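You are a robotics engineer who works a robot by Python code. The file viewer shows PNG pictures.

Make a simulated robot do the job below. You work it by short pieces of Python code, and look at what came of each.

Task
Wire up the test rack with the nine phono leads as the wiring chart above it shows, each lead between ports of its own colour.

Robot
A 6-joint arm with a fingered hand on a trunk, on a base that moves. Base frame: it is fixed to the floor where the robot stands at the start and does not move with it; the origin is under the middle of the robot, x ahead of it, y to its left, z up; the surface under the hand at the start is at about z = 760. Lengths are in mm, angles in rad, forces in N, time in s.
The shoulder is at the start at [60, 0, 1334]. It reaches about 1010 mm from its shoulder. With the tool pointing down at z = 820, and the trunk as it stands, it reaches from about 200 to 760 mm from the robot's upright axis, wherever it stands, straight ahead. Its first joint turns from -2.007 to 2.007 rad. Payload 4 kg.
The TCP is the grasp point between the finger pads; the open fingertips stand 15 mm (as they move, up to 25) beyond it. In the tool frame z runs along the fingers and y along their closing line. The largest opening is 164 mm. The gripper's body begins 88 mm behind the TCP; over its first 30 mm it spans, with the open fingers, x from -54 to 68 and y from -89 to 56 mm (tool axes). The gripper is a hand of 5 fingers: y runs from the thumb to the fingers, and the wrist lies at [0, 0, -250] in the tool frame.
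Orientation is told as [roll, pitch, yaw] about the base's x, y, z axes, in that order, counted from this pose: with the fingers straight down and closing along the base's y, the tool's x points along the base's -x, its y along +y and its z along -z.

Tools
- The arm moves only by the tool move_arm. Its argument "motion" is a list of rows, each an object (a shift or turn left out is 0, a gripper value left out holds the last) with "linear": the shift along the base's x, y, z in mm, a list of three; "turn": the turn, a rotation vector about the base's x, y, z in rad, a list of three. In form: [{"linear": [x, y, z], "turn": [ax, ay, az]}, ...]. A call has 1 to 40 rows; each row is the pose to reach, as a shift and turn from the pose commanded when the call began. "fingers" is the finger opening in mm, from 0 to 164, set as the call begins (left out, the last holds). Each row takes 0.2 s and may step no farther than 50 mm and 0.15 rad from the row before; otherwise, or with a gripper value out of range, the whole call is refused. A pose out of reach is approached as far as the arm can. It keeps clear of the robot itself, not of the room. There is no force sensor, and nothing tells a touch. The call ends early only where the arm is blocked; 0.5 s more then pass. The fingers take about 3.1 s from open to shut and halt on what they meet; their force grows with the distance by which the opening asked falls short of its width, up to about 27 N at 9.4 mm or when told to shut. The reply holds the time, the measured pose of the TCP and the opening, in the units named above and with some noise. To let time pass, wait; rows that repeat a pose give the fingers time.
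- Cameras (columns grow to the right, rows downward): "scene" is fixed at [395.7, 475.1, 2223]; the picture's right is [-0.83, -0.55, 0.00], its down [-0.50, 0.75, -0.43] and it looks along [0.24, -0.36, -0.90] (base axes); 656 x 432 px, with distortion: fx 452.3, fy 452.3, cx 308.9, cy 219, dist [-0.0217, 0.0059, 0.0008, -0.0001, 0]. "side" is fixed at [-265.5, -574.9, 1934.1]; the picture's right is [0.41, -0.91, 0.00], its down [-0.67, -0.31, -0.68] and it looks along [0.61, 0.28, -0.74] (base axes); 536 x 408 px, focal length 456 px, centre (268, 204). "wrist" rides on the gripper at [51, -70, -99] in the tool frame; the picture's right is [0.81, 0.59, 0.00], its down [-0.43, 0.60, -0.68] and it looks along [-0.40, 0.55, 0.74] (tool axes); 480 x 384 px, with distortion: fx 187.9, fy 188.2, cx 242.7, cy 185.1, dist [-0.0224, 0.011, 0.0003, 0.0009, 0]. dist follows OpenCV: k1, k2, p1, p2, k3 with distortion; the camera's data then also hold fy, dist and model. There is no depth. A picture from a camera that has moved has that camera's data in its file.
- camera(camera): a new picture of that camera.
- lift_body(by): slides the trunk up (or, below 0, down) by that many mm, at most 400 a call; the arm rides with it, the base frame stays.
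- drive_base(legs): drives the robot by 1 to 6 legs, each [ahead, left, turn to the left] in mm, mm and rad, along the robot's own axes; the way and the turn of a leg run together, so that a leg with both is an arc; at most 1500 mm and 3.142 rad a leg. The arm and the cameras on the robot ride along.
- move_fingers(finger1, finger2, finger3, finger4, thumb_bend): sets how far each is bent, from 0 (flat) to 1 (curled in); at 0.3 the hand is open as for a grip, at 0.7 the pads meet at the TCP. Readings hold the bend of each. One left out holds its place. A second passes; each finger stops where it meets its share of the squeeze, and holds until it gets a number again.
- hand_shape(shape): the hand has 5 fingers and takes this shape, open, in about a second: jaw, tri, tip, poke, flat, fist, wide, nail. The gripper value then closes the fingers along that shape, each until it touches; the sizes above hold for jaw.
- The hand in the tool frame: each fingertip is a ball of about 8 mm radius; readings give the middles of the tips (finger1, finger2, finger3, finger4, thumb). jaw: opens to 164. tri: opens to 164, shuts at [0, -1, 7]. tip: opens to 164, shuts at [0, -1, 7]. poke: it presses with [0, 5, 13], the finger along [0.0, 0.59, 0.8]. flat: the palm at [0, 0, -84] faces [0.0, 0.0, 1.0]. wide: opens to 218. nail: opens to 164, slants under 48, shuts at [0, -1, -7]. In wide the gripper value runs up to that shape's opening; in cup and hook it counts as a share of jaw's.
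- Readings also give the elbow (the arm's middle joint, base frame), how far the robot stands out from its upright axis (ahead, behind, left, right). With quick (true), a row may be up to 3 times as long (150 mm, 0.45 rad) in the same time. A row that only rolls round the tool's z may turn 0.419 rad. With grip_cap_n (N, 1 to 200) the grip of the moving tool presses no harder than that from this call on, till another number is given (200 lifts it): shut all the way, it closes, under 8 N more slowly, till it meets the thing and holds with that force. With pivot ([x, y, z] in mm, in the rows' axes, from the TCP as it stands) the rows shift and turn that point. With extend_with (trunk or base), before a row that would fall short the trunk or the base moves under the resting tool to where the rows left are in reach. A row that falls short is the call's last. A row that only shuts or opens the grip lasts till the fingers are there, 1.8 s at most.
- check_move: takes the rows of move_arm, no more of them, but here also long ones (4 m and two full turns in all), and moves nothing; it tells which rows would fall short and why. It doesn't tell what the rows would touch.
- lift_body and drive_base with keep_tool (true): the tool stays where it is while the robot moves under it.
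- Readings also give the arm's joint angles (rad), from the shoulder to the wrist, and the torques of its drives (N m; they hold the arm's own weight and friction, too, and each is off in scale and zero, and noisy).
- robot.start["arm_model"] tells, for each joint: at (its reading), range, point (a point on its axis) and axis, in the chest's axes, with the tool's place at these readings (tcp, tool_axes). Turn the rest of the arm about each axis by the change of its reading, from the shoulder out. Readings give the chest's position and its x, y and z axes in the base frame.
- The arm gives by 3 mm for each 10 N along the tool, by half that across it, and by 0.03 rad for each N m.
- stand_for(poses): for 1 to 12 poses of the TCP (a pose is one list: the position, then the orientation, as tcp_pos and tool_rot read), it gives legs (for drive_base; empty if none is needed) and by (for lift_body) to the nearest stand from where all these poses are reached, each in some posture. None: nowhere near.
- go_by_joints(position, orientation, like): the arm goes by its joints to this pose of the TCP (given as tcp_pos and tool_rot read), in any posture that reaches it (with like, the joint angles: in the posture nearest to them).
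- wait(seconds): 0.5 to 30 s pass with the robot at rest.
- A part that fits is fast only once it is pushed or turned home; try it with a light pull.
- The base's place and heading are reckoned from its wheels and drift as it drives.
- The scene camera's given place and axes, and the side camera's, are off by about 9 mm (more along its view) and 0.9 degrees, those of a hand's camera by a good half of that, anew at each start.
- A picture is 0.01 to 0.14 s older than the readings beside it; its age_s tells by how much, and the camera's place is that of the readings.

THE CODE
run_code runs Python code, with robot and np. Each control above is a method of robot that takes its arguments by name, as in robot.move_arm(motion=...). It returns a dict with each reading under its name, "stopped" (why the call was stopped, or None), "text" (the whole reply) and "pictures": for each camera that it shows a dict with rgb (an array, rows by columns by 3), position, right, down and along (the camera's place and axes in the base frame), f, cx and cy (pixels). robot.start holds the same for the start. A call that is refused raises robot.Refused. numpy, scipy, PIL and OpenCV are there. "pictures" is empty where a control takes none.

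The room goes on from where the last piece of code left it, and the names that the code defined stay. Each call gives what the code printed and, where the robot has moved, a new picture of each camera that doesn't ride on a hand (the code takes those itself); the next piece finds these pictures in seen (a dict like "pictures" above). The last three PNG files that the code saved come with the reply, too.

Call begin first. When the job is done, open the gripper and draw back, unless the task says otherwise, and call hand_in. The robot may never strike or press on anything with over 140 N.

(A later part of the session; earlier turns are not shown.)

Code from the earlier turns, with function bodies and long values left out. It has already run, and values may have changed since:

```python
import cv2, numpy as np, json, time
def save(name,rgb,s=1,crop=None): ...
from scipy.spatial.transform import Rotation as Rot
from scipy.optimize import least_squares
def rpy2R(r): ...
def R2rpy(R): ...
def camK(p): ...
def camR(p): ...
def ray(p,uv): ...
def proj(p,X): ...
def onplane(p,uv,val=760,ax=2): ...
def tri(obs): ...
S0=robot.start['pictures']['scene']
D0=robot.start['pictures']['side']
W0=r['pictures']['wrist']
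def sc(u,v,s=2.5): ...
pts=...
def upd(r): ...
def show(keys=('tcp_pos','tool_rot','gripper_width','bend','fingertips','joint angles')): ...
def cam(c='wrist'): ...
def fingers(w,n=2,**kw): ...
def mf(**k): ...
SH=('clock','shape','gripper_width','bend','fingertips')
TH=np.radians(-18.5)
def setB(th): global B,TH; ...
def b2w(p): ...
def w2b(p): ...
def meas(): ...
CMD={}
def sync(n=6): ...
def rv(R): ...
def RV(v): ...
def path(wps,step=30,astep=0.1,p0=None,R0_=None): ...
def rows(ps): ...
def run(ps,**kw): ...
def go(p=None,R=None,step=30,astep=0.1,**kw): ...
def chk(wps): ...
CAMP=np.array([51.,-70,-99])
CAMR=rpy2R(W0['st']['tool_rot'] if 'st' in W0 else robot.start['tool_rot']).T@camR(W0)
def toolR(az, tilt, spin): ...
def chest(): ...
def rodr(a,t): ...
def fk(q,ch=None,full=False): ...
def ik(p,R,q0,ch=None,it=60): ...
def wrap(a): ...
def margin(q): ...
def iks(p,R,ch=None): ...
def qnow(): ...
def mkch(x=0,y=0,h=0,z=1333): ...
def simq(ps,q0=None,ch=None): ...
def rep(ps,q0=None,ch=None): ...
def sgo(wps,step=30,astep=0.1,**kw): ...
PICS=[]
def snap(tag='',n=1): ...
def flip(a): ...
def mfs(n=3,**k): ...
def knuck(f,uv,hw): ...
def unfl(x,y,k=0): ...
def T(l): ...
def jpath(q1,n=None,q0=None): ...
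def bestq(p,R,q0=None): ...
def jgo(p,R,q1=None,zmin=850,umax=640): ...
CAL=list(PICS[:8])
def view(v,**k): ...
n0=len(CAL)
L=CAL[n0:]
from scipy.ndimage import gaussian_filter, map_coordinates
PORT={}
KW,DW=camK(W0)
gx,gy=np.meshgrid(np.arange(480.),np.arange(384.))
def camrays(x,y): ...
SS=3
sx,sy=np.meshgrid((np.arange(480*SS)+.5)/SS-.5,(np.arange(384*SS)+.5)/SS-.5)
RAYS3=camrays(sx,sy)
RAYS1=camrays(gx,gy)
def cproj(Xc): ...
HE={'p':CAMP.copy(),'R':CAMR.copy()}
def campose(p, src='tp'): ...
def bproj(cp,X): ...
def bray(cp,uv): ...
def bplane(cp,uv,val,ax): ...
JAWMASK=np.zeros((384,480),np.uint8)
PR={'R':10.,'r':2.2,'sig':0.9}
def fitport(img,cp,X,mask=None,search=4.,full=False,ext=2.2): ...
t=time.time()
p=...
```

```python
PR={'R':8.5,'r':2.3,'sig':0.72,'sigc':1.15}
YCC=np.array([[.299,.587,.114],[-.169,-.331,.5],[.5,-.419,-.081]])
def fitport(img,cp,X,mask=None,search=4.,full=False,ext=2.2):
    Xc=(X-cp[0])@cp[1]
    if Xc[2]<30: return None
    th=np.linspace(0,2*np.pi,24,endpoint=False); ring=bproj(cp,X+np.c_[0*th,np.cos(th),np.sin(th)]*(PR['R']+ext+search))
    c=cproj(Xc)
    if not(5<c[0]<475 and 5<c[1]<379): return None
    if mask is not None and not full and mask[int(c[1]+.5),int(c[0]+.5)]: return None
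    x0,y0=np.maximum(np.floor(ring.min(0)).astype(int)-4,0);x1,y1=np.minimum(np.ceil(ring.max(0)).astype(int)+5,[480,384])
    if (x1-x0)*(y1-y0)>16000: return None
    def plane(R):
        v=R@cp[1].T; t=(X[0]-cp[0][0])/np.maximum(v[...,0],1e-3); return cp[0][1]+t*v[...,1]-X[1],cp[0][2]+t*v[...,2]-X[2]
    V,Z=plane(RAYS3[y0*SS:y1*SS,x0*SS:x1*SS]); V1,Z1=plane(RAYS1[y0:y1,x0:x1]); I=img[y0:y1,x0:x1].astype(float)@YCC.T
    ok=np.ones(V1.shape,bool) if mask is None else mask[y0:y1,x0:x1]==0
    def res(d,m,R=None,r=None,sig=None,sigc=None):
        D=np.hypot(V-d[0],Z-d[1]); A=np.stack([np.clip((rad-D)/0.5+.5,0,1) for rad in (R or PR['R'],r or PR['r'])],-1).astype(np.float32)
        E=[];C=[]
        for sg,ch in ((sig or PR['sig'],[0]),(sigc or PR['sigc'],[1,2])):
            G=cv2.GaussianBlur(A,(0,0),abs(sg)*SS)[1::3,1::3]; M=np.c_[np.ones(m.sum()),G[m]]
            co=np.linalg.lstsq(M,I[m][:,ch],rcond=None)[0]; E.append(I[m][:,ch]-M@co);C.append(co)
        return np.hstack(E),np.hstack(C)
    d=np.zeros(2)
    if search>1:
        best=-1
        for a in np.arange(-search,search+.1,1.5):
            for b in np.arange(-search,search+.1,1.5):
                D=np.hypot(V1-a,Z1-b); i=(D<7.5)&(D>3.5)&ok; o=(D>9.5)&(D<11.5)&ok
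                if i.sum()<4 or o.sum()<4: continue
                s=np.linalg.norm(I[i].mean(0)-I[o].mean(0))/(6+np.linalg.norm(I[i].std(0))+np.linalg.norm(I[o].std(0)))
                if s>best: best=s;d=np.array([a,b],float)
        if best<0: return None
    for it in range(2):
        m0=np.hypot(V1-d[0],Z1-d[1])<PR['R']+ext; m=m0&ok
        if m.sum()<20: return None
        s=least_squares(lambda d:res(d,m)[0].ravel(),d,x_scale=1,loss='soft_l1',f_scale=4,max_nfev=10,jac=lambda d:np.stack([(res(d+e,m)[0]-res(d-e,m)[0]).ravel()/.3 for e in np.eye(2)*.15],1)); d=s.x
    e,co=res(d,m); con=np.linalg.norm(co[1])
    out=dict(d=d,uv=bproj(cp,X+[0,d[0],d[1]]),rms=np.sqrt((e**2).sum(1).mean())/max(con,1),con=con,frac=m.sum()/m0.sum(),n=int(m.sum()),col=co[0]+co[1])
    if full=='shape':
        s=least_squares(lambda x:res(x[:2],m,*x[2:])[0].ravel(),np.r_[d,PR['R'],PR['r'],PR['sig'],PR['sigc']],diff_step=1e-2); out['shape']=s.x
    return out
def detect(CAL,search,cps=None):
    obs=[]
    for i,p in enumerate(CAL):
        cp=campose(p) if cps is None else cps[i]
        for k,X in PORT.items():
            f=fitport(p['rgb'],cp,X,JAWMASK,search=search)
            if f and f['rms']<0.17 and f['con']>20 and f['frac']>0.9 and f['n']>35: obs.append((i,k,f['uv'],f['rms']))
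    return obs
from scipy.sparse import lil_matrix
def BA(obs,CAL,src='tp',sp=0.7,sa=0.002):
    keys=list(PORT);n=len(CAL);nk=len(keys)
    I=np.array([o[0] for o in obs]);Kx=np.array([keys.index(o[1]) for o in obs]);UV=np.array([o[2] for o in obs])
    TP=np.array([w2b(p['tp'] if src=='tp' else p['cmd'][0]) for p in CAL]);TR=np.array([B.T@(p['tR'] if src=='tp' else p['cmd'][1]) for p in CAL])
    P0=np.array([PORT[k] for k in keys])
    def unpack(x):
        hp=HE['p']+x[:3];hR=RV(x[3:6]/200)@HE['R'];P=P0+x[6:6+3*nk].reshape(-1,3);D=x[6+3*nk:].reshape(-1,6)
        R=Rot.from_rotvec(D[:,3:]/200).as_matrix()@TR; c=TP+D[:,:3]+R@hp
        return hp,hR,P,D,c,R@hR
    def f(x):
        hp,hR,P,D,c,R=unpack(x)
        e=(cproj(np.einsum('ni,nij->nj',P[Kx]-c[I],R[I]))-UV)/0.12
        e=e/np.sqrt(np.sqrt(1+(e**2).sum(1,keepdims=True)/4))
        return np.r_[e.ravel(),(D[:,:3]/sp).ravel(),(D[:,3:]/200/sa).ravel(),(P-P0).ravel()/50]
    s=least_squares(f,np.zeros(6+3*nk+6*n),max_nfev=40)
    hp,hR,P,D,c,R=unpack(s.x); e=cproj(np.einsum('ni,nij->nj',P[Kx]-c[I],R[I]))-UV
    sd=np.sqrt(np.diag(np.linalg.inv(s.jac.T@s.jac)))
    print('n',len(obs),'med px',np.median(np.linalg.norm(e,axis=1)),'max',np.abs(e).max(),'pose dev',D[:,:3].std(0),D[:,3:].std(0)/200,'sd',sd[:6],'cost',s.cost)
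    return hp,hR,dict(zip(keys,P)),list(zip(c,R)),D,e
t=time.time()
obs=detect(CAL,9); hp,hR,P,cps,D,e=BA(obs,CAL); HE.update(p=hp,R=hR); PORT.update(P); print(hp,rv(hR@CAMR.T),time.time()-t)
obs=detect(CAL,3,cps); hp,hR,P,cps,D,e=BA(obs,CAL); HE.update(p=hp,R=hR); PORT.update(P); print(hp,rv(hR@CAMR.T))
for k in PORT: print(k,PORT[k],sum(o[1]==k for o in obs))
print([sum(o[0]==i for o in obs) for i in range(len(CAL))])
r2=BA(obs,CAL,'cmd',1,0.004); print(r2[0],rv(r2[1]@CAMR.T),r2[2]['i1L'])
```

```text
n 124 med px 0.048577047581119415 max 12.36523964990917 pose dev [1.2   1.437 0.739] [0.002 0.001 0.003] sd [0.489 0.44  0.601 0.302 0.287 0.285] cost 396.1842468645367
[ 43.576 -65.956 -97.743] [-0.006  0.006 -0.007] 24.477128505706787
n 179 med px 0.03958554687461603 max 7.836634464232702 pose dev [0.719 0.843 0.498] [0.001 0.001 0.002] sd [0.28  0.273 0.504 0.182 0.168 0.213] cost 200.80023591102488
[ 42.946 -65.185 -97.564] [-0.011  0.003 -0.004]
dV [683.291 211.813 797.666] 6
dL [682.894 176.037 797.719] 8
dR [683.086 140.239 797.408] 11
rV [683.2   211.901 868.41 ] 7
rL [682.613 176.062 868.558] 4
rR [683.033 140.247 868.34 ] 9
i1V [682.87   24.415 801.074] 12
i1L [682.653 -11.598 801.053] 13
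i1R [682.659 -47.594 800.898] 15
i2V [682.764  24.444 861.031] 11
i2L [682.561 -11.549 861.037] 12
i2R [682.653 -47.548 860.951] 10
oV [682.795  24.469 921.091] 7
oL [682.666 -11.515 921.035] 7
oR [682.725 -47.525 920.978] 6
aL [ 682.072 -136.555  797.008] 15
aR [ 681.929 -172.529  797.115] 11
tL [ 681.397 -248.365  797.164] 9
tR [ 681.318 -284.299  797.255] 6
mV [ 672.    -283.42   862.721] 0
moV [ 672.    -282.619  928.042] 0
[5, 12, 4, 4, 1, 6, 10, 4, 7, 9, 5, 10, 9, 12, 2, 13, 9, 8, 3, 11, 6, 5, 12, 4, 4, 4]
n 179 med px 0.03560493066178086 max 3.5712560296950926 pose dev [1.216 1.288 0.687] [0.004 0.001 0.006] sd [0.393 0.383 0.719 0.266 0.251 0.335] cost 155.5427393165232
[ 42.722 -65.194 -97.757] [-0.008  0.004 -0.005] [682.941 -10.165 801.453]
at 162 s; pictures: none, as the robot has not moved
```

```python
for k,uv in (('mV',(676-480,928-768)),('moV',(676-480,977-768))):
    PORT[k]=bplane(cps[23],uv,681.5,0); print(PORT[k])
for it in range(2):
    obs=detect(CAL,6 if it==0 else 3,None if it==0 else cps); hp,hR,P,cps,D,e=BA(obs,CAL)
    bad=[(o[0],o[1],np.round(a,1).tolist()) for o,a in zip(obs,e) if np.linalg.norm(a)>0.4]; print(bad)
    obs=[o for o,a in zip(obs,e) if np.linalg.norm(a)<0.4]; hp,hR,P,cps,D,e=BA(obs,CAL)
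    HE.update(p=hp,R=hR); PORT.update(P); print(hp,rv(hR@CAMR.T))
for k in PORT: print(k,PORT[k],sum(o[1]==k for o in obs))
print([sum(o[0]==i for o in obs) for i in range(len(CAL))])
r2=BA(obs,CAL,'cmd',1,0.004); print(r2[0],rv(r2[1]@CAMR.T),r2[2]['i1L'])
print(np.c_[D[:,:3],D[:,3:]/200*1000,r2[4][:,:3],r2[4][:,3:]/200*1000].round(1))
```

```text
[ 681.5   -284.613  870.687]
[ 681.5   -284.016  936.237]
n 199 med px 0.0381488228280816 max 0.14121480579666468 pose dev [0.485 0.558 0.413] [0.001 0.001 0.001] sd [0.253 0.26  0.484 0.166 0.153 0.206] cost 40.735056521960985
[]
n 199 med px 0.0381488228280816 max 0.14121480579666468 pose dev [0.485 0.558 0.413] [0.001 0.001 0.001] sd [0.253 0.26  0.484 0.166 0.153 0.206] cost 40.735056521960985
[ 42.918 -64.94  -97.411] [-0.011  0.003 -0.003]
n 200 med px 0.037911249348195016 max 0.13859387547006463 pose dev [0.482 0.558 0.414] [0.001 0.001 0.001] sd [0.253 0.26  0.484 0.166 0.153 0.206] cost 40.21922018222991
[]
n 200 med px 0.037911249348195016 max 0.13859387547006463 pose dev [0.482 0.558 0.414] [0.001 0.001 0.001] sd [0.253 0.26  0.484 0.166 0.153 0.206] cost 40.21922018222991
[ 42.907 -64.933 -97.415] [-0.011  0.003 -0.003]
dV [684.26  211.719 797.204] 7
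dL [684.    175.858 797.129] 11
dR [683.962 139.956 796.968] 13
rV [684.177 211.743 868.126] 8
rL [684.009 175.83  868.062] 5
rR [683.869 139.934 868.041] 10
i1V [683.325  24.023 800.927] 14
i1L [683.053 -11.984 800.938] 15
i1R [682.965 -47.958 800.834] 16
i2V [683.231  24.048 860.883] 12
i2L [682.963 -11.924 860.93 ] 12
i2R [682.96  -47.928 860.862] 12
oV [683.246  24.089 920.928] 8
oL [683.024 -11.883 920.905] 7
oR [683.024 -47.888 920.864] 6
aL [ 682.239 -136.871  796.999] 15
aR [ 682.031 -172.825  797.104] 11
tL [ 681.372 -248.585  797.168] 8
tR [ 681.227 -284.479  797.272] 6
mV [ 680.885 -284.267  871.188] 3
moV [ 680.972 -284.364  935.917] 1
[5, 12, 4, 4, 1, 6, 10, 4, 7, 9, 5, 10, 9, 12, 13, 15, 9, 8, 8, 12, 6, 6, 12, 4, 5, 4]
n 200 med px 0.03097483553158554 max 0.10833093437159391 pose dev [0.462 0.354 0.373] [0.002 0.001 0.002] sd [0.358 0.364 0.693 0.246 0.235 0.328] cost 26.809484463750664
[ 42.659 -64.917 -97.411] [-0.01   0.003 -0.003] [683.576 -10.856 801.29 ]
[[-0.2  0.1 -0.3 -0.8  1.1  0.9  0.2  0.8 -0.7 -0.6  2.   3.5]
 [ 0.8  0.3 -0.3  0.1 -0.8 -1.  -0.7 -0.1 -0.3  2.9  2.8  4.4]
 [ 0.1  0.6 -0.5  0.1  0.5  0.6  1.  -0.  -0.4  0.6 -0.6 -2.7]
 [-0.5  0.  -0.2 -0.3  0.5  0.9  0.4 -0.2 -0.3  0.7  0.4 -1.9]
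 [-0.2  0.7  0.2  0.2 -0.2  1.3 -0.  -0.2 -0.2 -0.3  0.5 -0.4]
 [ 0.6 -0.7 -0.1  0.9  0.  -0.5 -0.4 -0.5  0.7  1.3 -1.  -1.6]
 [ 0.7  0.6  0.   0.4 -0.3  0.4  0.3  0.5  0.1  1.1 -1.3 -1.4]
 [-0.5 -0.2 -0.8 -0.3  1.1 -0.2  0.3 -0.1  0.3  0.9 -1.4 -0.9]
 [ 0.5 -0.4 -0.3  1.  -0.2 -0.9 -0.6 -0.1 -0.6 -3.5  2.1  2.9]
 [ 0.3  0.4  0.3  1.1  0.1  2.2  0.2 -0.7  0.1 -2.1  1.1 -3.9]
 [-0.3 -0.   0.1  0.9  0.5 -0.1  0.4 -0.2 -0.7 -1.5  0.5 -3.1]
 [-0.9 -0.6  0.2 -0.9 -0.9  0.   0.   0.1 -0.3 -2.5  2.9  6.4]
 [ 0.3  0.4  0.2 -0.2 -0.4  0.   0.3  0.5  0.1  1.1 -1.4  0.3]
 [ 0.3 -0.2 -0.2  0.4  0.4 -2.  -0.   0.1  0.3 -0.4  0.5 -0.1]
 [-0.9  0.5  0.3 -0.6 -1.1  0.9  0.1 -0.6  0.3 -1.6 -1.8  0.3]
 [-0.7  0.5 -0.1 -0.6  0.3  0.2 -0.2 -0.4  0.   0.2 -0.4  1.2]
 [ 0.2 -0.4  0.1 -1.1 -0.8 -0.9  0.1 -0.4  0.  -3.6  1.6 -1.8]
 [ 0.5 -0.2  0.2  0.1  0.3 -1.   0.7 -0.2  0.6  2.6 -0.1 -1.8]
 [-0.1 -0.2 -0.1  0.9  0.9 -1.4  0.5  0.3  0.2  1.1  0.1 -0.9]
 [-0.3  0.2  1.  -0.7 -0.9  0.  -0.8 -0.1  0.2 -3.8 -2.  -0.1]
 [-0.4 -0.7 -0.5 -0.9  1.1 -1.   0.2  0.4  0.4 -1.1 -0.4 -0. ]
 [-0.4  1.   0.2  0.1  0.1  1.4 -1.   0.3  0.4 -1.   0.5  1.9]
 [ 0.4 -0.3  1.  -0.1 -1.  -1.6 -0.5  0.2  0.2  2.9 -1.6 -0.3]
 [ 0.  -1.7 -0.6 -0.1  0.6 -2.4 -0.4  0.1 -0.1  1.6  0.9  0.2]
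 [ 0.2  0.3  0.1  0.1 -0.6  0.7 -0.2  0.2 -0.1  2.1 -1.6 -0.7]
 [ 0.4 -0.2  0.1  0.  -0.4 -0.7  0.2  0.   0.1  0.4 -0.4 -0.8]]
at 162 s; pictures: none, as the robot has not moved
```

```python
PW={k:b2w(v) for k,v in PORT.items()}
Pm=np.array([PORT[k] for k in PORT]); sl=np.polyfit(Pm[:,1],Pm[:,0],1); print(sl)
setB(TH-sl[0]); PORT={k:w2b(v) for k,v in PW.items()}
u0=np.mean([v[0] for v in PORT.values()]); print(np.degrees(TH),u0,[round(v[0]-u0,2) for v in PORT.values()])
obs=detect(CAL,3); hp,hR,P,cps,D,e=BA(obs,CAL); HE.update(p=hp,R=hR); PORT.update(P)
for k in PORT: PORT[k][0]=u0
UF=u0
print({k:np.round(v[1:],1).tolist() for k,v in PORT.items()})
TC=dict(W0); TC.update(position=HE['p'].copy(),right=HE['R'][:,0],down=HE['R'][:,1],along=HE['R'][:,2]); CAMP=HE['p'].copy()
for hw in (9,11):
    print(hw)
    for f,b,p1,p2 in [('t',.66,(557,402),(676,408)),('t',.5,(365,264),(562,297)),('t',.3,(302,232),(348,63)),('1',.3,(1232,242),(1155,72)),('1',.9,(860,494),(725,563)),('4',1,(567,671),(765,625))]:
        A=knuck(f,p1,hw);Bq=knuck(f,p2,hw); print(f,b,A,Bq,np.linalg.norm(A-Bq).round(1))
jgo(b2w([520,-100,920]),toolR(0,45,18))
jgo(b2w([520,0,930]),toolR(0,45,18))
jgo(b2w([520,0,930]),toolR(0,0,18))
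PL=[]
for v in [([500,-175,800],0,0,18),([500,-175,800],0,0,80),([520,-165,800],0,0,126),([500,-175,800],0,0,200)]:
    sgo([(b2w(np.array(v[0])+[0,0,40]),toolR(*v[1:])),(b2w(v[0]),None)]); upd(robot.wait(seconds=0.7)); PL.append(snap('plug',6)); sgo([(b2w(np.array(v[0])+[0,0,40]),None)])
def crop(p,X,h=40,s=6,cp=None):
    cp=cp or campose(p); c=bproj(cp,X); x0,y0=int(c[0])-h,int(c[1])-h
    M=np.array([[s,0,-x0*s+(s-1)/2],[0,s,-y0*s+(s-1)/2]],float)
    return cv2.warpAffine(p['rgb'],M,(2*h*s,2*h*s),flags=cv2.INTER_CUBIC),M
save('a.png',np.hstack([crop(p,[510,-170,767],40,6)[0] for p in PL]))
```

```text
[  0.006 683.036]
-18.86508666017228 683.0217667513236 [np.float64(-0.13), np.float64(-0.16), np.float64(0.03), np.float64(-0.21), np.float64(-0.15), np.float64(-0.06), np.float64(0.14), np.float64(0.09), np.float64(0.23), np.float64(0.04), np.float64(0.0), np.float64(0.23), np.float64(0.06), np.float64(0.06), np.float64(0.29), np.float64(0.08), np.float64(0.1), np.float64(-0.08), np.float64(0.0), np.float64(-0.34), np.float64(-0.25)]
n 198 med px 0.03737491485658942 max 0.142222152794659 pose dev [0.48  0.558 0.411] [0.001 0.001 0.001] sd [0.253 0.261 0.484 0.166 0.153 0.206] cost 40.43409236641168
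{'dV': [216.1, 797.2], 'dL': [180.2, 797.1], 'dR': [144.3, 797.0], 'rV': [216.1, 868.1], 'rL': [180.2, 868.1], 'rR': [144.3, 868.0], 'i1V': [28.4, 800.9], 'i1L': [-7.6, 800.9], 'i1R': [-43.6, 800.8], 'i2V': [28.4, 860.9], 'i2L': [-7.6, 860.9], 'i2R': [-43.6, 860.9], 'oV': [28.5, 920.9], 'oL': [-7.5, 920.9], 'oR': [-43.5, 920.9], 'aL': [-132.5, 797.0], 'aR': [-168.5, 797.1], 'tL': [-244.2, 797.2], 'tR': [-280.1, 797.3], 'mV': [-279.9, 871.2], 'moV': [-280.0, 935.9]}
9
t 0.66 [ 51.  -37.8] [ 32.1 -10.8] 33.0
t 0.5 [ 71.5 -44.3] [ 56.5 -15.9] 32.1
t 0.3 [ 75.4 -47.2] [ 86.8 -17.5] 31.8
1 0.3 [ 75.  -48.4] [ 86.2 -17.5] 32.9
1 0.9 [ 36.1 -39.4] [  6.7 -27.2] 31.8
4 1 [ 28.3 -41.7] [ -5.9 -40.8] 34.2
11
t 0.66 [ 51.8 -41.4] [ 34.  -15.9] 31.1
t 0.5 [ 71.1 -47.5] [ 57.  -20.8] 30.2
t 0.3 [ 74.8 -50.2] [ 85.5 -22.2] 30.0
1 0.3 [ 74.3 -50.9] [ 84.9 -21.5] 31.3
1 0.9 [ 37.4 -42.3] [  9.5 -30.7] 30.2
4 1 [ 26.8 -43.4] [ -6.4 -42.5] 33.2
at 187 s; pictures: scene, side, a.png
```

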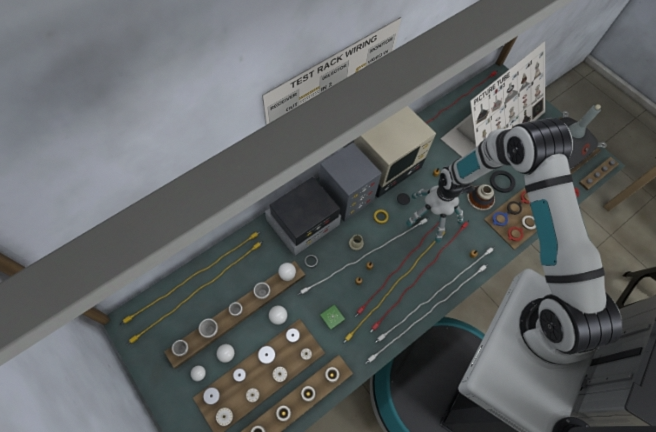

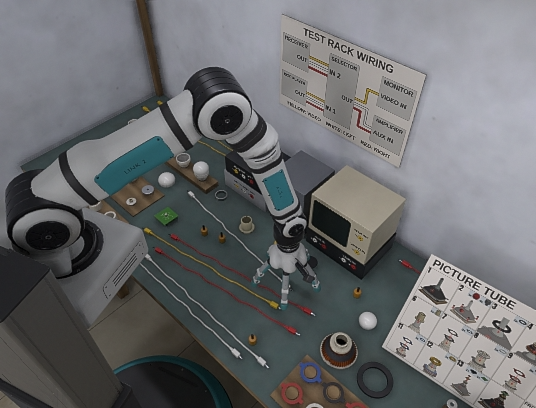

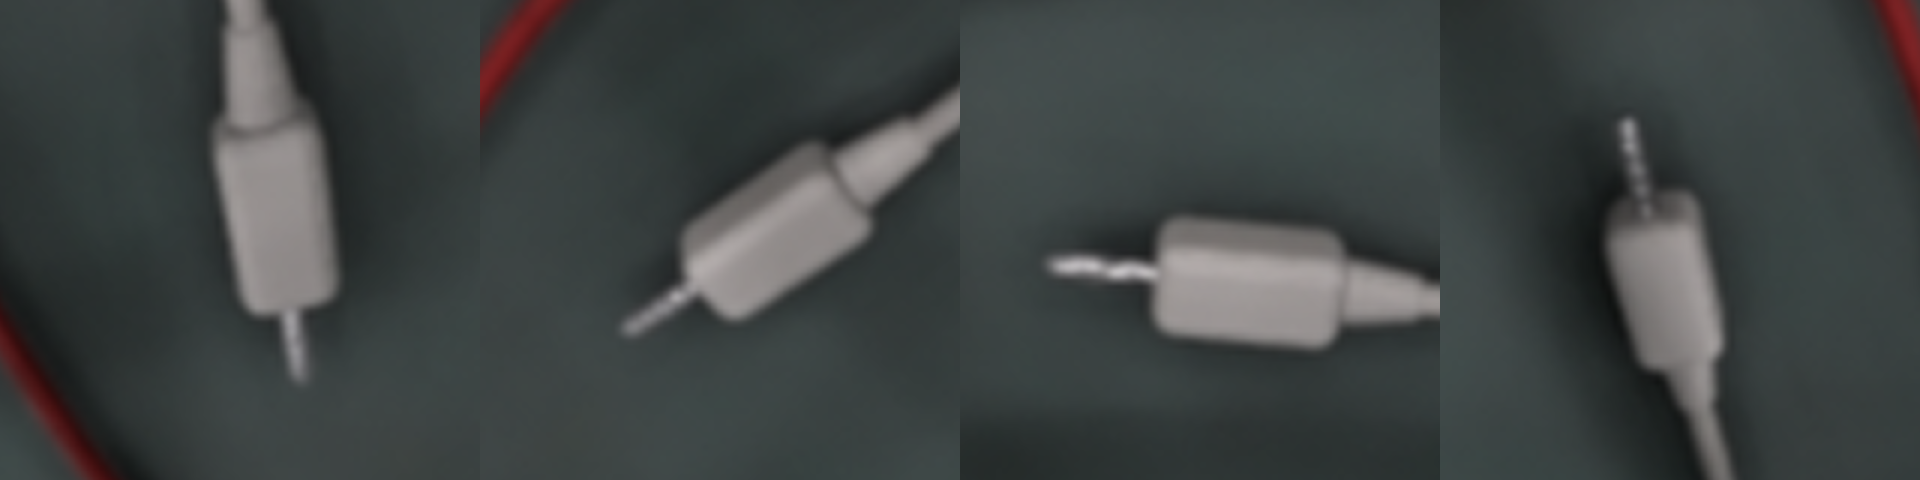

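```python
PD=dict(L=24.,w=6.5,h=6.,rc=2.,Lp=14.,rp=1.6,Lr=11.,r1=4.5,r2=3.2,rcord=2.2)
def sdf_parts(P,d):
    x,y,z=P[...,0],P[...,1],P[...,2]
    q=np.stack([np.abs(x+d['L']/2)-d['L']/2,np.abs(y)-d['w'],np.abs(z)-d['h']],-1)+d['rc']
    body=np.linalg.norm(np.maximum(q,0),axis=-1)+np.minimum(q.max(-1),0)-d['rc']
    rr=np.hypot(y,z)
    pin=np.hypot(x-np.clip(x,-1,d['Lp']-d['rp']),rr)-d['rp']
    t=np.clip((-d['L']-x)/d['Lr'],0,1); a=rr-(d['r1']+(d['r2']-d['r1'])*t); b=np.abs(x+d['L']+d['Lr']/2-1)-d['Lr']/2-1
    rel=np.hypot(np.maximum(a,0),np.maximum(b,0))+np.minimum(np.maximum(a,b),0)
    return body,pin,rel
def render(o,V,d,pix):
    # o: camera in plug frame, V: unit rays in plug frame; returns coverage features
    n=len(V); f32=np.float32; o=o.astype(f32);V=V.astype(f32)
    c=np.array([(d['Lp']-d['L']-d['Lr'])/2,0,0],f32); hb=np.array([(d['Lp']+d['L']+d['Lr'])/2,d['w'],d['h']],f32)+1.5
    iv=1/np.where(np.abs(V)<1e-6,1e-6,V); t1=(c-hb-o)*iv;t2=(c+hb-o)*iv
    tn=np.minimum(t1,t2).max(1);tf=np.maximum(t1,t2).min(1); id=np.where(tn<tf)[0]
    F=np.zeros((n,6),f32)
    if len(id)==0: return F
    v=V[id];t=tn[id].copy();dm=np.full(len(id),9.,f32);tm=t.copy()
    for k in range(22):
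        s=np.minimum.reduce(sdf_parts(o+v*t[:,None],d)); b=(s<dm-1e-3)&(dm>-pix/2); dm=np.where(b,s,dm);tm=np.where(b,t,tm); t=t+np.maximum(s,0.35)
    P=o+v*tm[:,None]; bd,pn,rl=sdf_parts(P,d); cov=np.clip(.5-dm/pix,0,1); ispin=pn<np.minimum(bd,rl)
    s0=np.minimum(bd,rl); N=np.stack([np.minimum.reduce(sdf_parts(P+e,d)[::2])-s0 for e in np.eye(3,dtype=f32)*.2],-1); N/=np.linalg.norm(N,axis=1,keepdims=True)+1e-6
    cb=cov*~ispin
    F[id]=np.c_[cb,cb[:,None]*N,cb*N[:,0]**2,cov*ispin]
    return F
S2=2
sx,sy=np.meshgrid((np.arange(480*S2)+.5)/S2-.5,(np.arange(384*S2)+.5)/S2-.5); RAYS2=camrays(sx,sy); RAYS2/=np.linalg.norm(RAYS2,axis=-1,keepdims=True)
class View:
    def __init__(s,img,cp,pose,mask=None,pad=5,d=None):
        d=d or PD; s.cp=cp
        C=np.array([[x,y,z] for x in (d['Lp'],-d['L']-d['Lr']) for y in(-7,7) for z in (-7,7)]); uv=bproj(cp,pose[0]+C@pose[1].T)
        s.x0,s.y0=np.maximum(np.floor(uv.min(0)).astype(int)-pad,0);s.x1,s.y1=np.minimum(np.ceil(uv.max(0)).astype(int)+pad,[480,384])
        s.I=img[s.y0:s.y1,s.x0:s.x1].astype(float)@YCC.T; s.rays=RAYS2[s.y0*2:s.y1*2,s.x0*2:s.x1*2]
        s.ok=np.ones(s.I.shape[:2],bool) if mask is None else mask[s.y0:s.y1,s.x0:s.x1]==0
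        s.pix=np.linalg.norm(pose[0]-cp[0])/188/2; s.setmask(pose,d,pad)
    def feat(s,pose,d):
        o=(s.cp[0]-pose[0])@pose[1]; V=s.rays.reshape(-1,3)@(s.cp[1].T@pose[1])
        F=render(o,V,d,s.pix).reshape(s.rays.shape[:2]+(6,)); h,w=s.I.shape[:2]
        return F.reshape(h,2,w,2,6).mean((1,3))
    def setmask(s,pose,d,pad=3):
        F=s.feat(pose,d); m=cv2.dilate(((F[...,0]+F[...,5])>.2).astype(np.uint8),cv2.getStructuringElement(cv2.MORPH_ELLIPSE,(2*pad+1,2*pad+1)))>0
        # leave out the cord end
        a=bproj(s.cp,pose[0]+pose[1]@[-d['L']-d['Lr']+1,0,0]); yy,xx=np.mgrid[s.y0:s.y1,s.x0:s.x1]; b=bproj(s.cp,pose[0]); t=(a-b)/np.linalg.norm(a-b)
        s.m=m&s.ok&(((xx-a[0])*t[0]+(yy-a[1])*t[1])<0)
        s.bg=np.stack([np.ones(xx.shape),(xx-xx.mean())/20,(yy-yy.mean())/20],-1)
    def res(s,pose,d,ret=False):
        F=s.feat(pose,d).astype(np.float32); E=[]
        for sg,ch in ((0.62,[0]),(1.1,[1,2])):
            G=np.concatenate([cv2.GaussianBlur(F[...,:3],(0,0),sg),cv2.GaussianBlur(F[...,3:].copy(),(0,0),sg)],-1)
            M=np.concatenate([s.bg,G],-1)[s.m]; y=s.I[s.m][:,ch]
            co=np.linalg.solve(M.T@M+1e-3*np.eye(M.shape[1]),M.T@y); E.append(y-M@co)
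        return np.hstack(E)
def lm(f,x0,h,it=12,sc=6.,nprior=0,verbose=False):
    x=np.array(x0,float);h=np.array(h,float)*np.ones(len(x));lam=1e-3
    def cost(e): 
        a=e[:len(e)-nprior]; return (2*sc*sc*(np.sqrt(1+(a/sc)**2)-1)).sum()+(e[len(e)-nprior:]**2).sum()
    e=f(x);c=cost(e)
    for k in range(it):
        J=np.stack([(f(x+d)-f(x-d))/(2*hh) for d,hh in zip(np.diag(h),h)],1); w=1/np.sqrt(1+(e/sc)**2)
        if nprior: w[-nprior:]=1
        H=J.T@(J*w[:,None]);g=J.T@(e*w); okk=False
        for t in range(5):
            dx=-np.linalg.solve(H+lam*np.diag(np.diag(H))+1e-9*np.eye(len(x)),g); e2=f(x+dx);c2=cost(e2)
            if c2<c:
                e3=f(x+2*dx);c3=cost(e3)
                if c3<c2: dx=2*dx;e2=e3;c2=c3
                okk=True;break
            lam*=10
        if not okk: break
        x+=dx;e=e2;c=c2;lam=max(lam/10,1e-4)
        if np.abs(dx/h).max()<0.1: break
    return x,np.sqrt(np.mean(e**2)),H
def ppose(x): return np.array(x[:3],float),Rot.from_euler('xyz',[x[5],x[4],x[3]]).as_matrix()  # u,v,z,yaw,pitch,roll
def overlay(p,pose,cp=None,h=40,s=6,cen=None,d=None):
    d=d or PD; cp=cp or campose(p); im,M=crop(p,pose[0]+pose[1]@[-6,0,0] if cen is None else cen,h,s,cp); im=im.copy()
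    def pl(P,col,closed=False):
        uv=bproj(cp,pose[0]+np.array(P,float)@pose[1].T)@M[:,:2].T+M[:,2]; cv2.polylines(im,[np.round(uv*16).astype(np.int32)],closed,col,1,cv2.LINE_AA,4)
    C=np.array([[x,y,z] for x in(-d['rc'],-d['L']+d['rc']) for y in(-d['w']+d['rc'],d['w']-d['rc']) for z in(-d['h']+d['rc'],d['h']-d['rc'])])
    S=np.random.RandomState(0).randn(150,3);S/=np.linalg.norm(S,axis=1)[:,None]
    for P in ((C[:,None]+S*d['rc']).reshape(-1,3),(np.array([[0,0,0],[d['Lp']-d['rp'],0,0]])[:,None]+S*d['rp']).reshape(-1,3)):
        uv=bproj(cp,pose[0]+P@pose[1].T); pl(P[cv2.convexHull(uv.astype(np.float32),returnPoints=False)[:,0]],(0,255,255),True)
    pl([[-d['L'],0,0],[-d['L']-d['Lr'],0,0]],(255,0,255))
    return im
def cr(p,x,y,k,X=[510,-170,767]):
    M=crop(p,X,40,6)[1]; return (np.array([x-480*k,y])-M[:,2])/6
def btri(l):
    A=np.zeros((3,3));b=np.zeros(3)
    for cp,uv in l:
        v=bray(cp,uv);M=np.eye(3)-np.outer(v,v);A+=M;b+=M@cp[0]
    return np.linalg.solve(A,b)
tip=btri([(campose(p),cr(p,*a,k)) for k,(p,a) in enumerate(zip(PL,[(299,381),(623,333),(1048,264),(1626,118)]))])
rel=btri([(campose(p),cr(p,*a,k)) for k,(p,a) in enumerate(zip(PL,[(247,25),(921,133),(1424,298),(1700,402)]))]);print(tip,rel,np.linalg.norm(tip-rel))
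dv=(tip-rel)/np.linalg.norm(tip-rel); x0=np.r_[tip-dv*14,np.arctan2(dv[1],dv[0]),0,0]
t=time.time()
Vs=[View(p['rgb'],campose(p),ppose(x0),pad=4) for p in PL]
names=['L','w','h','rc','Lp','rp','r1','r2']
def f(x):
    d=dict(PD);d.update(zip(names,x[6:14]));E=[];D=x[14:].reshape(-1,3)
    for v,dd in zip(Vs,D):
        ps=ppose(x[:6]);E.append(v.res((ps[0]+dd,ps[1]),d).ravel())
    return np.r_[np.concatenate(E),D.ravel()/0.5*15]
x,rms,H=lm(f,np.r_[x0,[PD[k] for k in names],np.zeros(12)],[.2]*3+[.015]*3+[.2]*8+[.2]*12,nprior=12)
print(x[:6],dict(zip(names,x[6:14].round(2))),x[14:],rms,time.time()-t)
d=dict(PD);d.update(zip(names,x[6:14]))
save('a.png',np.hstack([overlay(p,(ppose(x)[0]+dd,ppose(x)[1]),d=d) for p,dd in zip(PL,x[14:].reshape(-1,3))]))
```

```text
[ 511.287 -190.198  768.046] [ 516.246 -142.46   768.069] 47.99541622732004
[ 513.084 -177.087  767.729   -1.686   -0.016   -0.039] {'L': np.float64(24.82), 'w': np.float64(6.83), 'h': np.float64(6.4), 'rc': np.float64(3.53), 'Lp': np.float64(13.22), 'rp': np.float64(1.11), 'r1': np.float64(4.83), 'r2': np.float64(3.14)} [ 0.31  -0.703  0.389 -0.798  0.451 -0.645  0.155  0.752 -0.195  0.251 -0.441  0.409] 3.5301597622220338 51.97208595275879
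at 187 s; pictures: a.png
```

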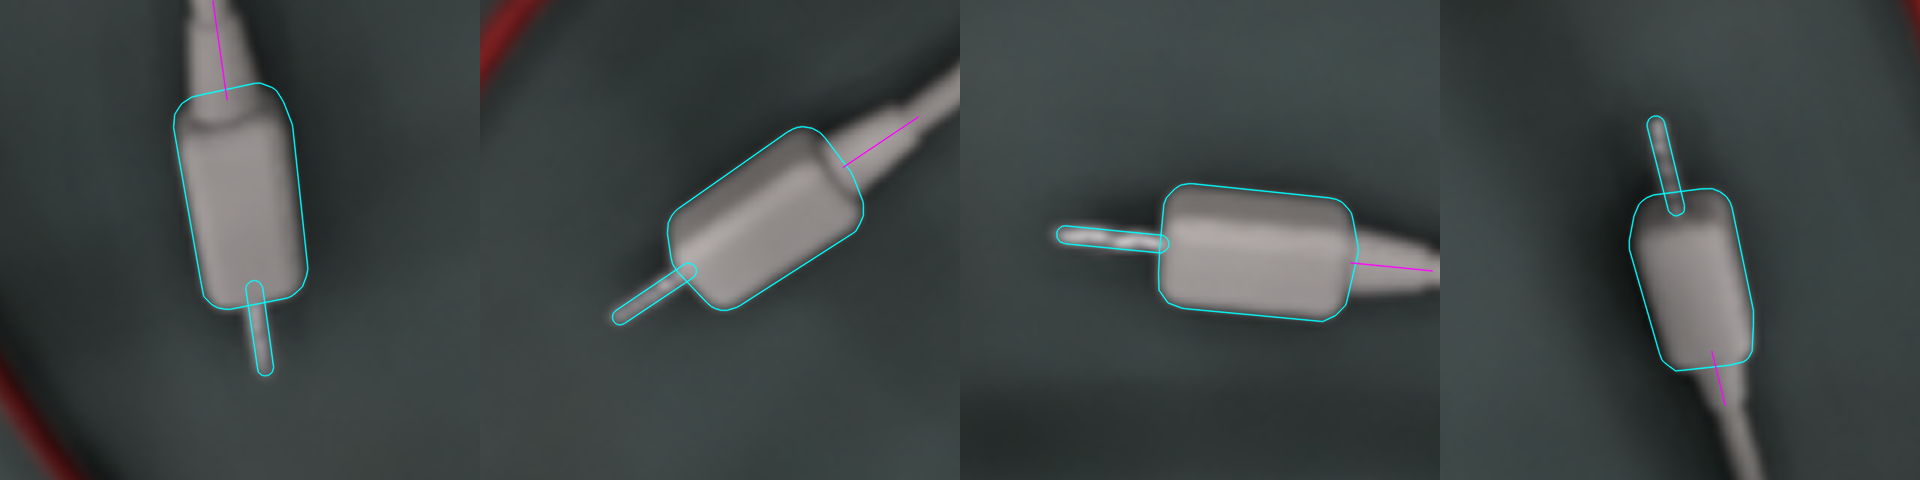

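```python
PD.update(L=24.4,w=6.6,h=6.5,rc=3.,Lp=13.4,rp=1.35,r1=4.7,r2=3.15); ZT=761.1; ZP=767.6
sgo([(b2w([480,-150,1000]),toolR(0,0,126))])
def tuck():
    mfs(finger1=.5,finger2=.5,finger3=.5,thumb_bend=.5,finger4=.5)
    mfs(finger4=1.0); mfs(finger1=1.0); mfs(finger2=0.85); mfs(finger3=.65,thumb_bend=.65); show(SH)
tuck()
SV=[]
for v in [([520,-330,1080],0,0,126),([380,-200,1000],0,0,126),([380,100,1000],0,0,126),([400,380,1000],0,0,126),([600,350,1000],0,0,126),([580,100,1000],0,0,126),([580,-150,1000],0,0,126)]:
    jgo(b2w(v[0]),toolR(*v[1:])); upd(robot.wait(seconds=0.5)); SV.append(snap('sv',3))
save('a.png',np.vstack([np.hstack([flip(p['rgb'][:200]) for p in SV[i:i+3]]) for i in (0,3)]),1.3)
```

```text
clock 206.1; shape fingers; gripper_width 26.3; bend [0.9, 0.8, 0.65, 1.0, 0.66]; fingertips [[-14.4, 5.9, -28.2], [-4.8, -4.2, -9.9], [-11.1, 14.7, 7.2], [22.0, 7.3, -52.8], [0.0, -14.7, 4.2]];
at 224 s; pictures: scene, side, a.png
```

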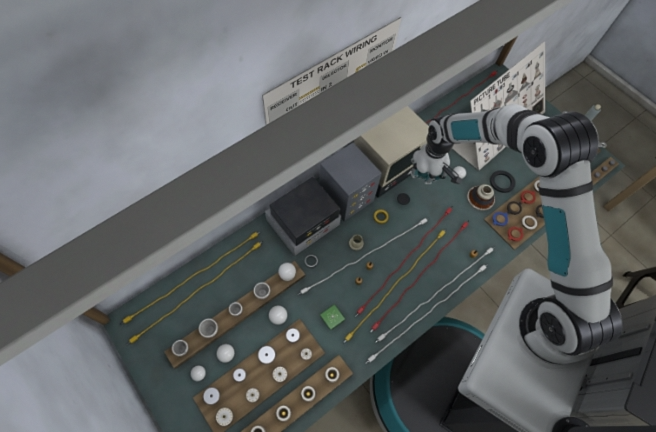

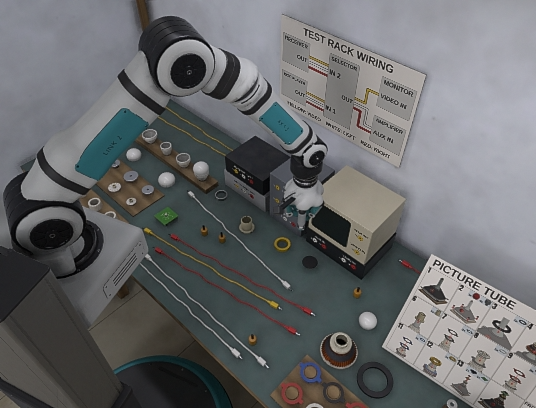

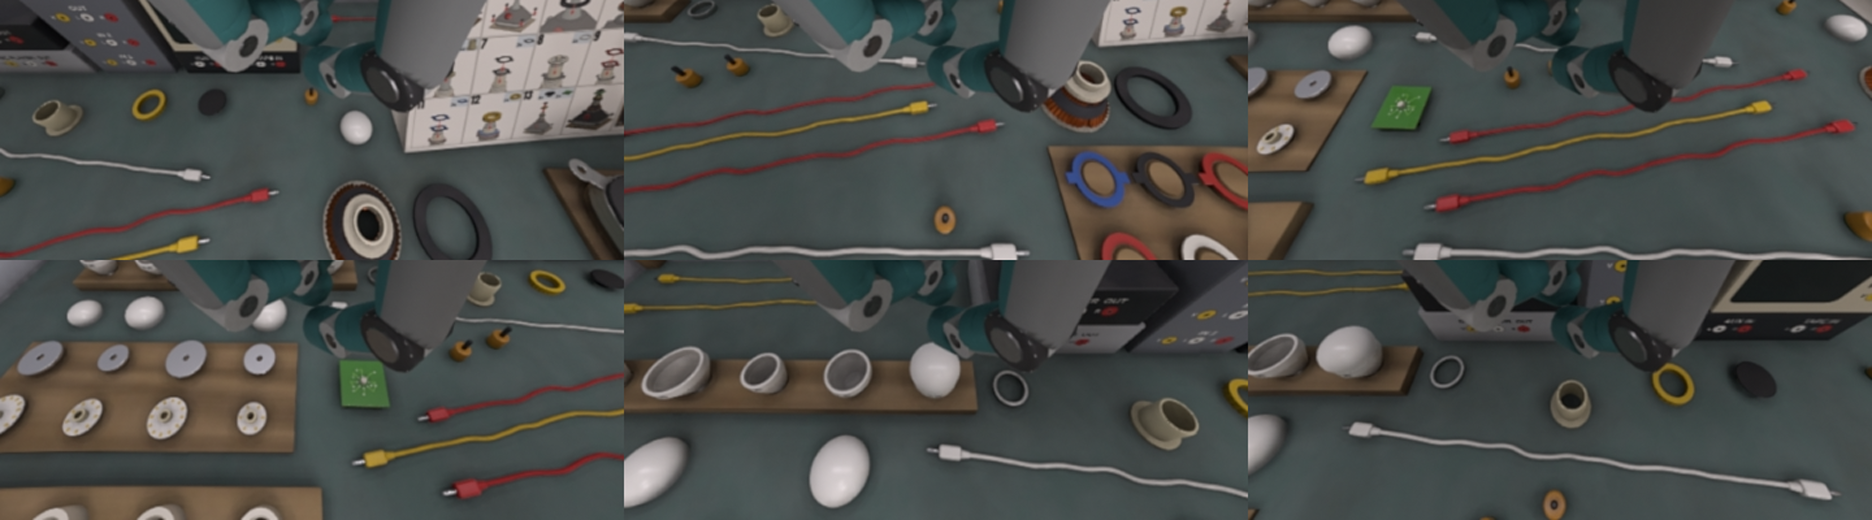

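```python
TUCKMASK=np.zeros((384,480),np.uint8)
cv2.fillPoly(TUCKMASK,[np.array([(125,135),(160,108),(190,115),(225,118),(252,140),(252,160),(275,155),(290,138),(315,142),(345,165),(480,300),(480,384),(20,384),(55,280)],np.int32)],1)
def ortho(pics,ur=(200,900),vr=(-550,550),s=1.4,z=None,mask=None):
    z=z or ZP-2
    U,V=np.meshgrid(np.arange(ur[1],ur[0],-1/s),np.arange(vr[1],vr[0],-1/s),indexing='ij'); X=np.stack([U,V,np.full(U.shape,z)],-1)
    out=np.zeros(U.shape+(3,),np.uint8);best=np.full(U.shape,1e9)
    for p in pics:
        if p['rgb'].shape[1]==480:
            cp=campose(p);Xc=(X-cp[0])@cp[1]; Xc[...,2]=np.maximum(Xc[...,2],1); uv=cproj(Xc).astype(np.float32); m=TUCKMASK if mask is None else mask
            ok=(cv2.remap(1-m,uv[...,0],uv[...,1],cv2.INTER_NEAREST)>0)&(np.hypot(Xc[...,0],Xc[...,1])<1.8*Xc[...,2]); d=np.linalg.norm(X-cp[0],axis=-1)**2/(cp[0][2]-z)
        else:
            uv=fproj(p,X.reshape(-1,3)).reshape(U.shape+(2,)).astype(np.float32); ok=np.ones(U.shape,bool); d=np.full(U.shape,1e8)
        im=cv2.remap(p['rgb'],uv[...,0],uv[...,1],cv2.INTER_CUBIC); b=ok&(d<best); out[b]=im[b];best[b]=d[b]
    for u in range(int(np.ceil(ur[0]/100))*100,ur[1],100):
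        y=int((ur[1]-u)*s); out[y,::4]=255; cv2.putText(out,str(u),(2,y-2),0,.45,(255,255,0),1)
    for v in range(int(np.ceil(vr[0]/100))*100,vr[1],100):
        x=min(int((vr[1]-v)*s),out.shape[1]-1); out[::4,x]=255; cv2.putText(out,str(v),(x+2,12),0,.45,(255,255,0),1)
    return out
FIX={}
def fproj(p,X):
    nm='scene' if p['rgb'].shape[1]==656 else 'side'
    return proj(FIX.get(nm,p),b2w(X))
MAP0=ortho(SV+[PICS[0]][:0],ur=(220,720))
save('a.png',MAP0)
save('b.png',np.vstack([ortho([S0],ur=(220,720),s=1),ortho([D0],ur=(220,720),s=1)]))
```

```text
at 224 s; pictures: a.png, b.png
```

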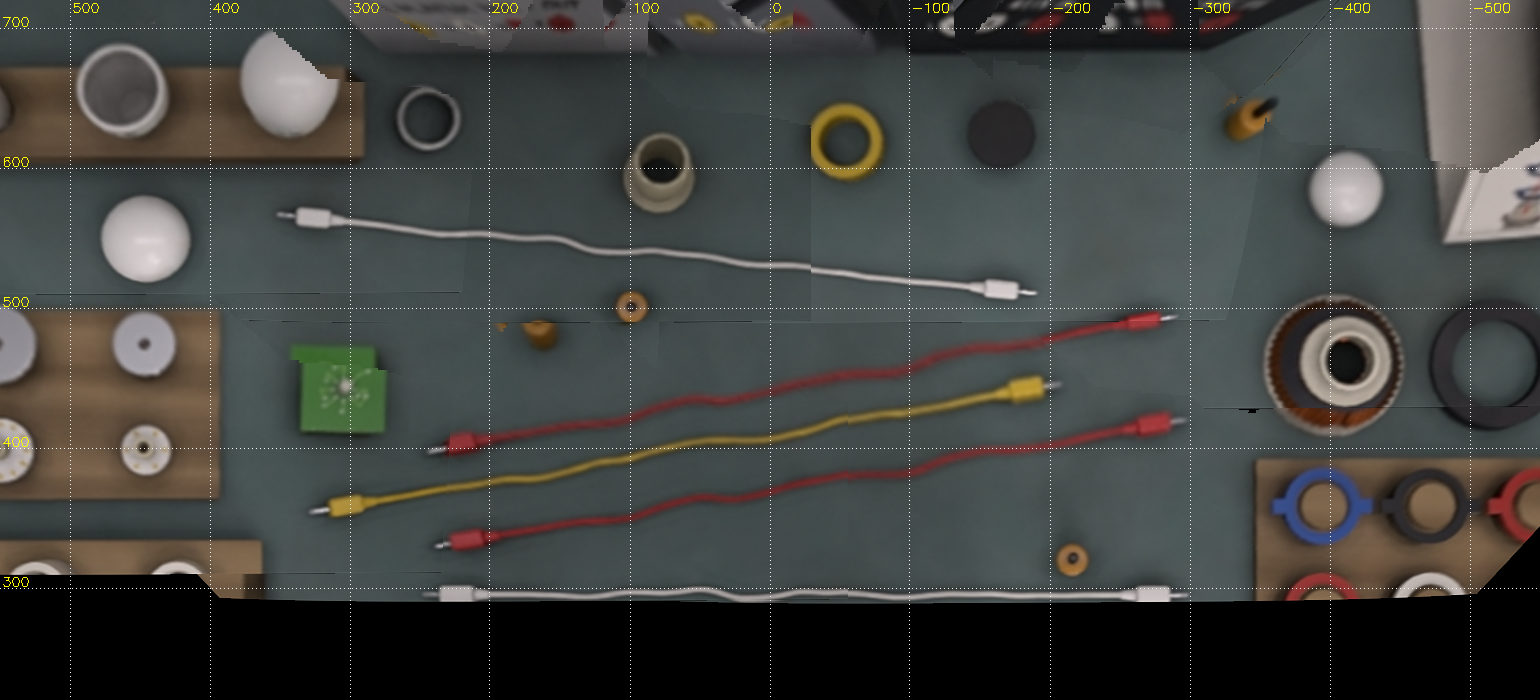

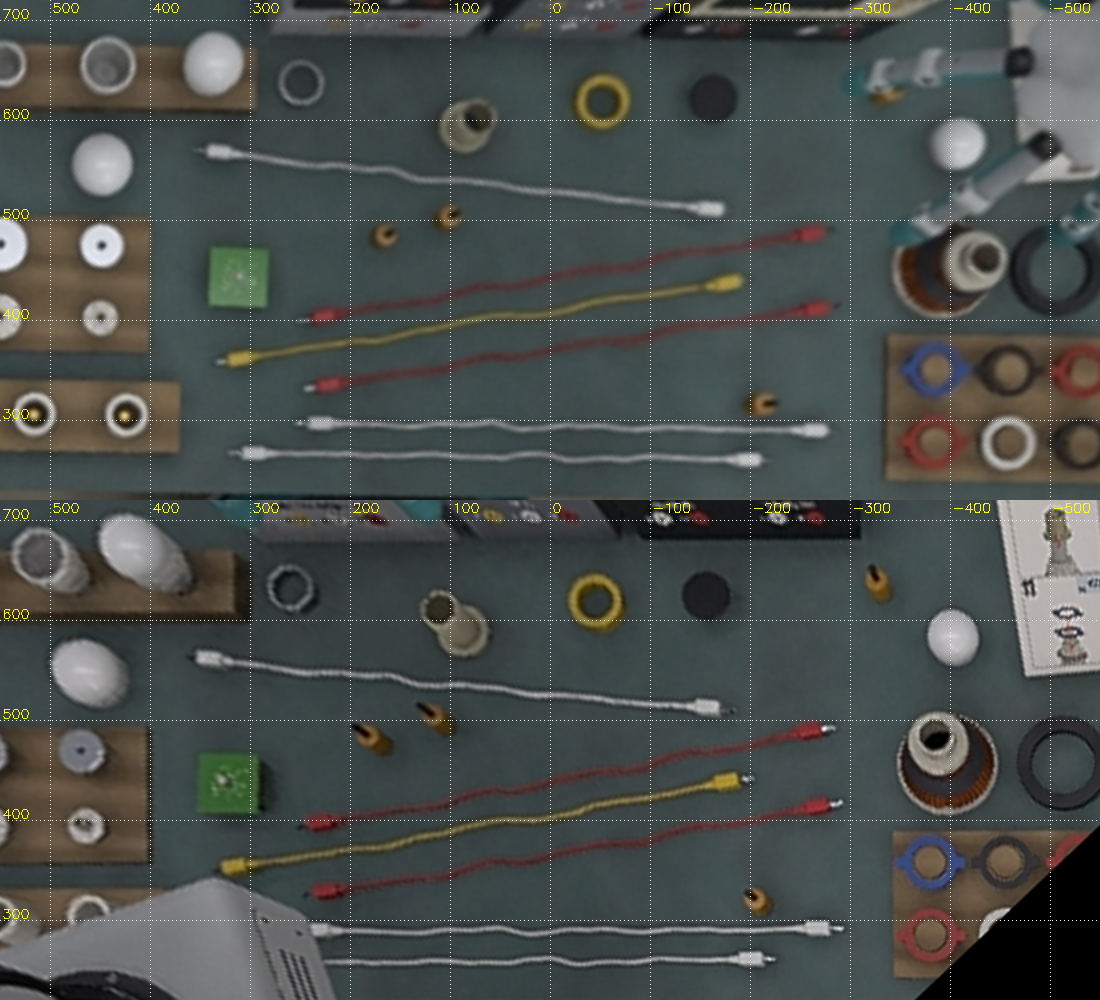

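```python
def fit_table(pics,g,free_roll=False,nv=2,mask=None,it=8):
    # g: u,v of body centre, yaw ; returns pose params (front-face origin)
    x0=np.array([g[0]+12.2*np.cos(g[2]),g[1]+12.2*np.sin(g[2]),g[2]]); mask=TUCKMASK if mask is None else mask
    C=[]
    for p in pics:
        cp=campose(p);X=np.array([[g[0]+a*np.cos(g[2]),g[1]+a*np.sin(g[2]),ZP] for a in(-15,0,20)]); Xc=(X-cp[0])@cp[1]
        if Xc[:,2].min()<30: continue
        uv=cproj(Xc)
        if (uv>4).all() and (uv[:,0]<476).all() and (uv[:,1]<380).all() and not mask[uv[:,1].astype(int),uv[:,0].astype(int)].any(): C.append((np.linalg.norm(Xc[1]),p,cp))
    C=sorted(C,key=lambda a:a[0])[:nv]
    mk=lambda x:ppose([x[0],x[1],ZP,x[2],0,0])
    for pad in (6,3):
        Vs=[View(p['rgb'],cp,mk(x0),mask,pad=pad) for _,p,cp in C]
        x0,rms,H=lm(lambda x:np.concatenate([v.res(mk(x),PD).ravel() for v in Vs]),x0,[.3,.3,.02],it=it)
    c=x0[:2]-12.2*np.array([np.cos(x0[2]),np.sin(x0[2])])
    return np.r_[c,x0[2]],rms,[overlay(p,mk(x0),cp,h=30,s=5) for _,p,cp in C]
def mp(x,y): return 720-y/1.4,550-x/1.4
G0={'w1a':(*mp(314,217),83),'w1b':(*mp(1002,290),-97),'r1a':(*mp(462,444),99),'r1b':(*mp(1144,321),-81),'y1a':(*mp(346,506),99),'y1b':(*mp(1026,389),-81),'r2a':(*mp(467,540),99),'r2b':(*mp(1154,424),-81),'w2a':(*mp(458,594),90),'w2b':(*mp(1153,595),-90)}
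PLUG={};ims=[]
for k,g in G0.items():
    x,rms,im=fit_table(SV,(g[0],g[1],np.radians(g[2])),nv=1); PLUG[k]=x; print(k,x[:2],np.degrees(x[2]).round(1),round(rms,1)); ims.append(im[0])
save('a.png',np.vstack([np.hstack(ims[:5]),np.hstack(ims[5:])]))
cl_s={k:v[0] for k,v in pts.items() if k in PLUG}; cl_s['w2a']=(952,845); cl_d={k:v[1] for k,v in pts.items() if k in PLUG}
def calfix(p,L):
    X=np.array([b2w(a) for a,b in L]);UV=np.array([b for a,b in L])
    def mk(x):
        R=RV(x[3:])@camR(p); q=dict(p); q.update(position=p['position']+x[:3],right=R[:,0],down=R[:,1],along=R[:,2]); return q
    s=least_squares(lambda x:np.r_[(proj(mk(x),X)-UV).ravel()/.3,x[:3]/9,x[3:]/.015],np.zeros(6),x_scale=[9,9,9,.01,.01,.01]); print(s.x,np.abs(proj(mk(s.x),X)-UV).max()); return mk(s.x)
FIX['scene']=calfix(S0,[(np.r_[PLUG[k][:2],ZP],sc(*v)) for k,v in cl_s.items()]+[(PORT['oR'],sc(931,462)),(PORT['oV'],sc(887,491))])
FIX['side']=calfix(D0,[(np.r_[PLUG[k][:2],ZP],sc(*v,3)) for k,v in cl_d.items()]+[(PORT[k],sc(*v,3)) for k,v in dict(oR=(885,597),oV=(832,563),aL=(944,720),tL=(1030,781),mV=(1072,756),moV=(1080,715)).items()])
def t2(a,b):
    X,e=tri([(FIX['scene'],sc(*a)),(FIX['side'],sc(*b,3))]); return w2b(X).round(0),np.abs(e).max()
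for k,a,b in [('sleeve top',(893,599),(738,659)),('knob1 top',(927,661),(665,699)),('knob2 top',(899,699),(611,679)),('ballcup',(717,679),(603,505)),('ball',(695,788),(499,538)),('ballR',(1149,431),(1103,962)),('coil top',(1214,474),(1024,1019)),('ring',(952,541),(846,732)),('disc',(1008,497),(929,786)),('pcb',(832,792),(499,648)),('y2a',*pts['y2a']),('y3a',*pts['y3a']),('montr',*pts['mon_tr']),('montl',*pts['mon_tl']),('seltl',*pts['sel_tl']),('seltr',*pts['sel_tr']),('charttl',(1177,248),(1296,762)),('wall chart',(657,237),(847,42)),('cup2',(654,726),(549,474)),('cup5',(449,869),(402,370))]: print(k,t2(a,b))
save('b.png',ortho([dict(seen['scene'])],ur=(180,920),vr=(-1000,950),s=1))
```

```text
w1a [564.467 326.542] 84.5 2.7
w1b [ 513.569 -164.313] -96.3 4.0
r1a [402.601 219.675] 100.2 2.3
r1b [ 491.755 -266.548] -79.7 2.6
y1a [358.548 303.624] 99.8 3.3
y1b [ 441.288 -182.637] -80.5 2.4
r2a [334.51  213.977] 99.5 2.9
r2b [ 416.043 -272.011] -80.7 2.0
w2a [296.02  221.445] 90.4 3.0
w2b [ 295.416 -271.978] -90.9 4.1
[-4.09  -9.13  -2.962 -0.001  0.002  0.012] 0.6764675696817903
[ 5.144  9.71  -4.682 -0.006  0.002 -0.009] 0.996518590704909
sleeve top (array([592.,  80., 803.]), np.float64(0.0))
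knob1 top (array([499.,  99., 801.]), np.float64(0.6))
knob2 top (array([481., 162., 799.]), np.float64(0.4))
ballcup (array([635., 342., 833.]), np.float64(0.1))
ball (array([549., 441., 774.]), np.float64(0.1))
ballR (array([ 580., -408.,  773.]), np.float64(0.3))
coil top (array([ 461., -398.,  823.]), np.float64(0.4))
ring (array([619., -55., 770.]), np.float64(0.3))
disc (array([ 623., -164.,  773.]), np.float64(0.2))
pcb (array([439., 304., 774.]), np.float64(0.1))
y2a (array([832., 839., 763.]), np.float64(0.3))
y3a (array([764., 853., 763.]), np.float64(0.2))
montr (array([ 684., -309.,  984.]), np.float64(0.3))
montl (array([ 683., -103.,  984.]), np.float64(0.0))
seltl (array([682.,  55., 966.]), np.float64(0.2))
seltr (array([683., -73., 962.]), np.float64(0.5))
charttl (array([ 695., -468., 1029.]), np.float64(0.9))
wall chart (array([ 889.,  206., 1341.]), np.float64(0.4))
cup2 (array([635., 442., 821.]), np.float64(0.1))
cup5 (array([637., 741., 817.]), np.float64(0.2))
at 224 s; pictures: a.png, b.png
```

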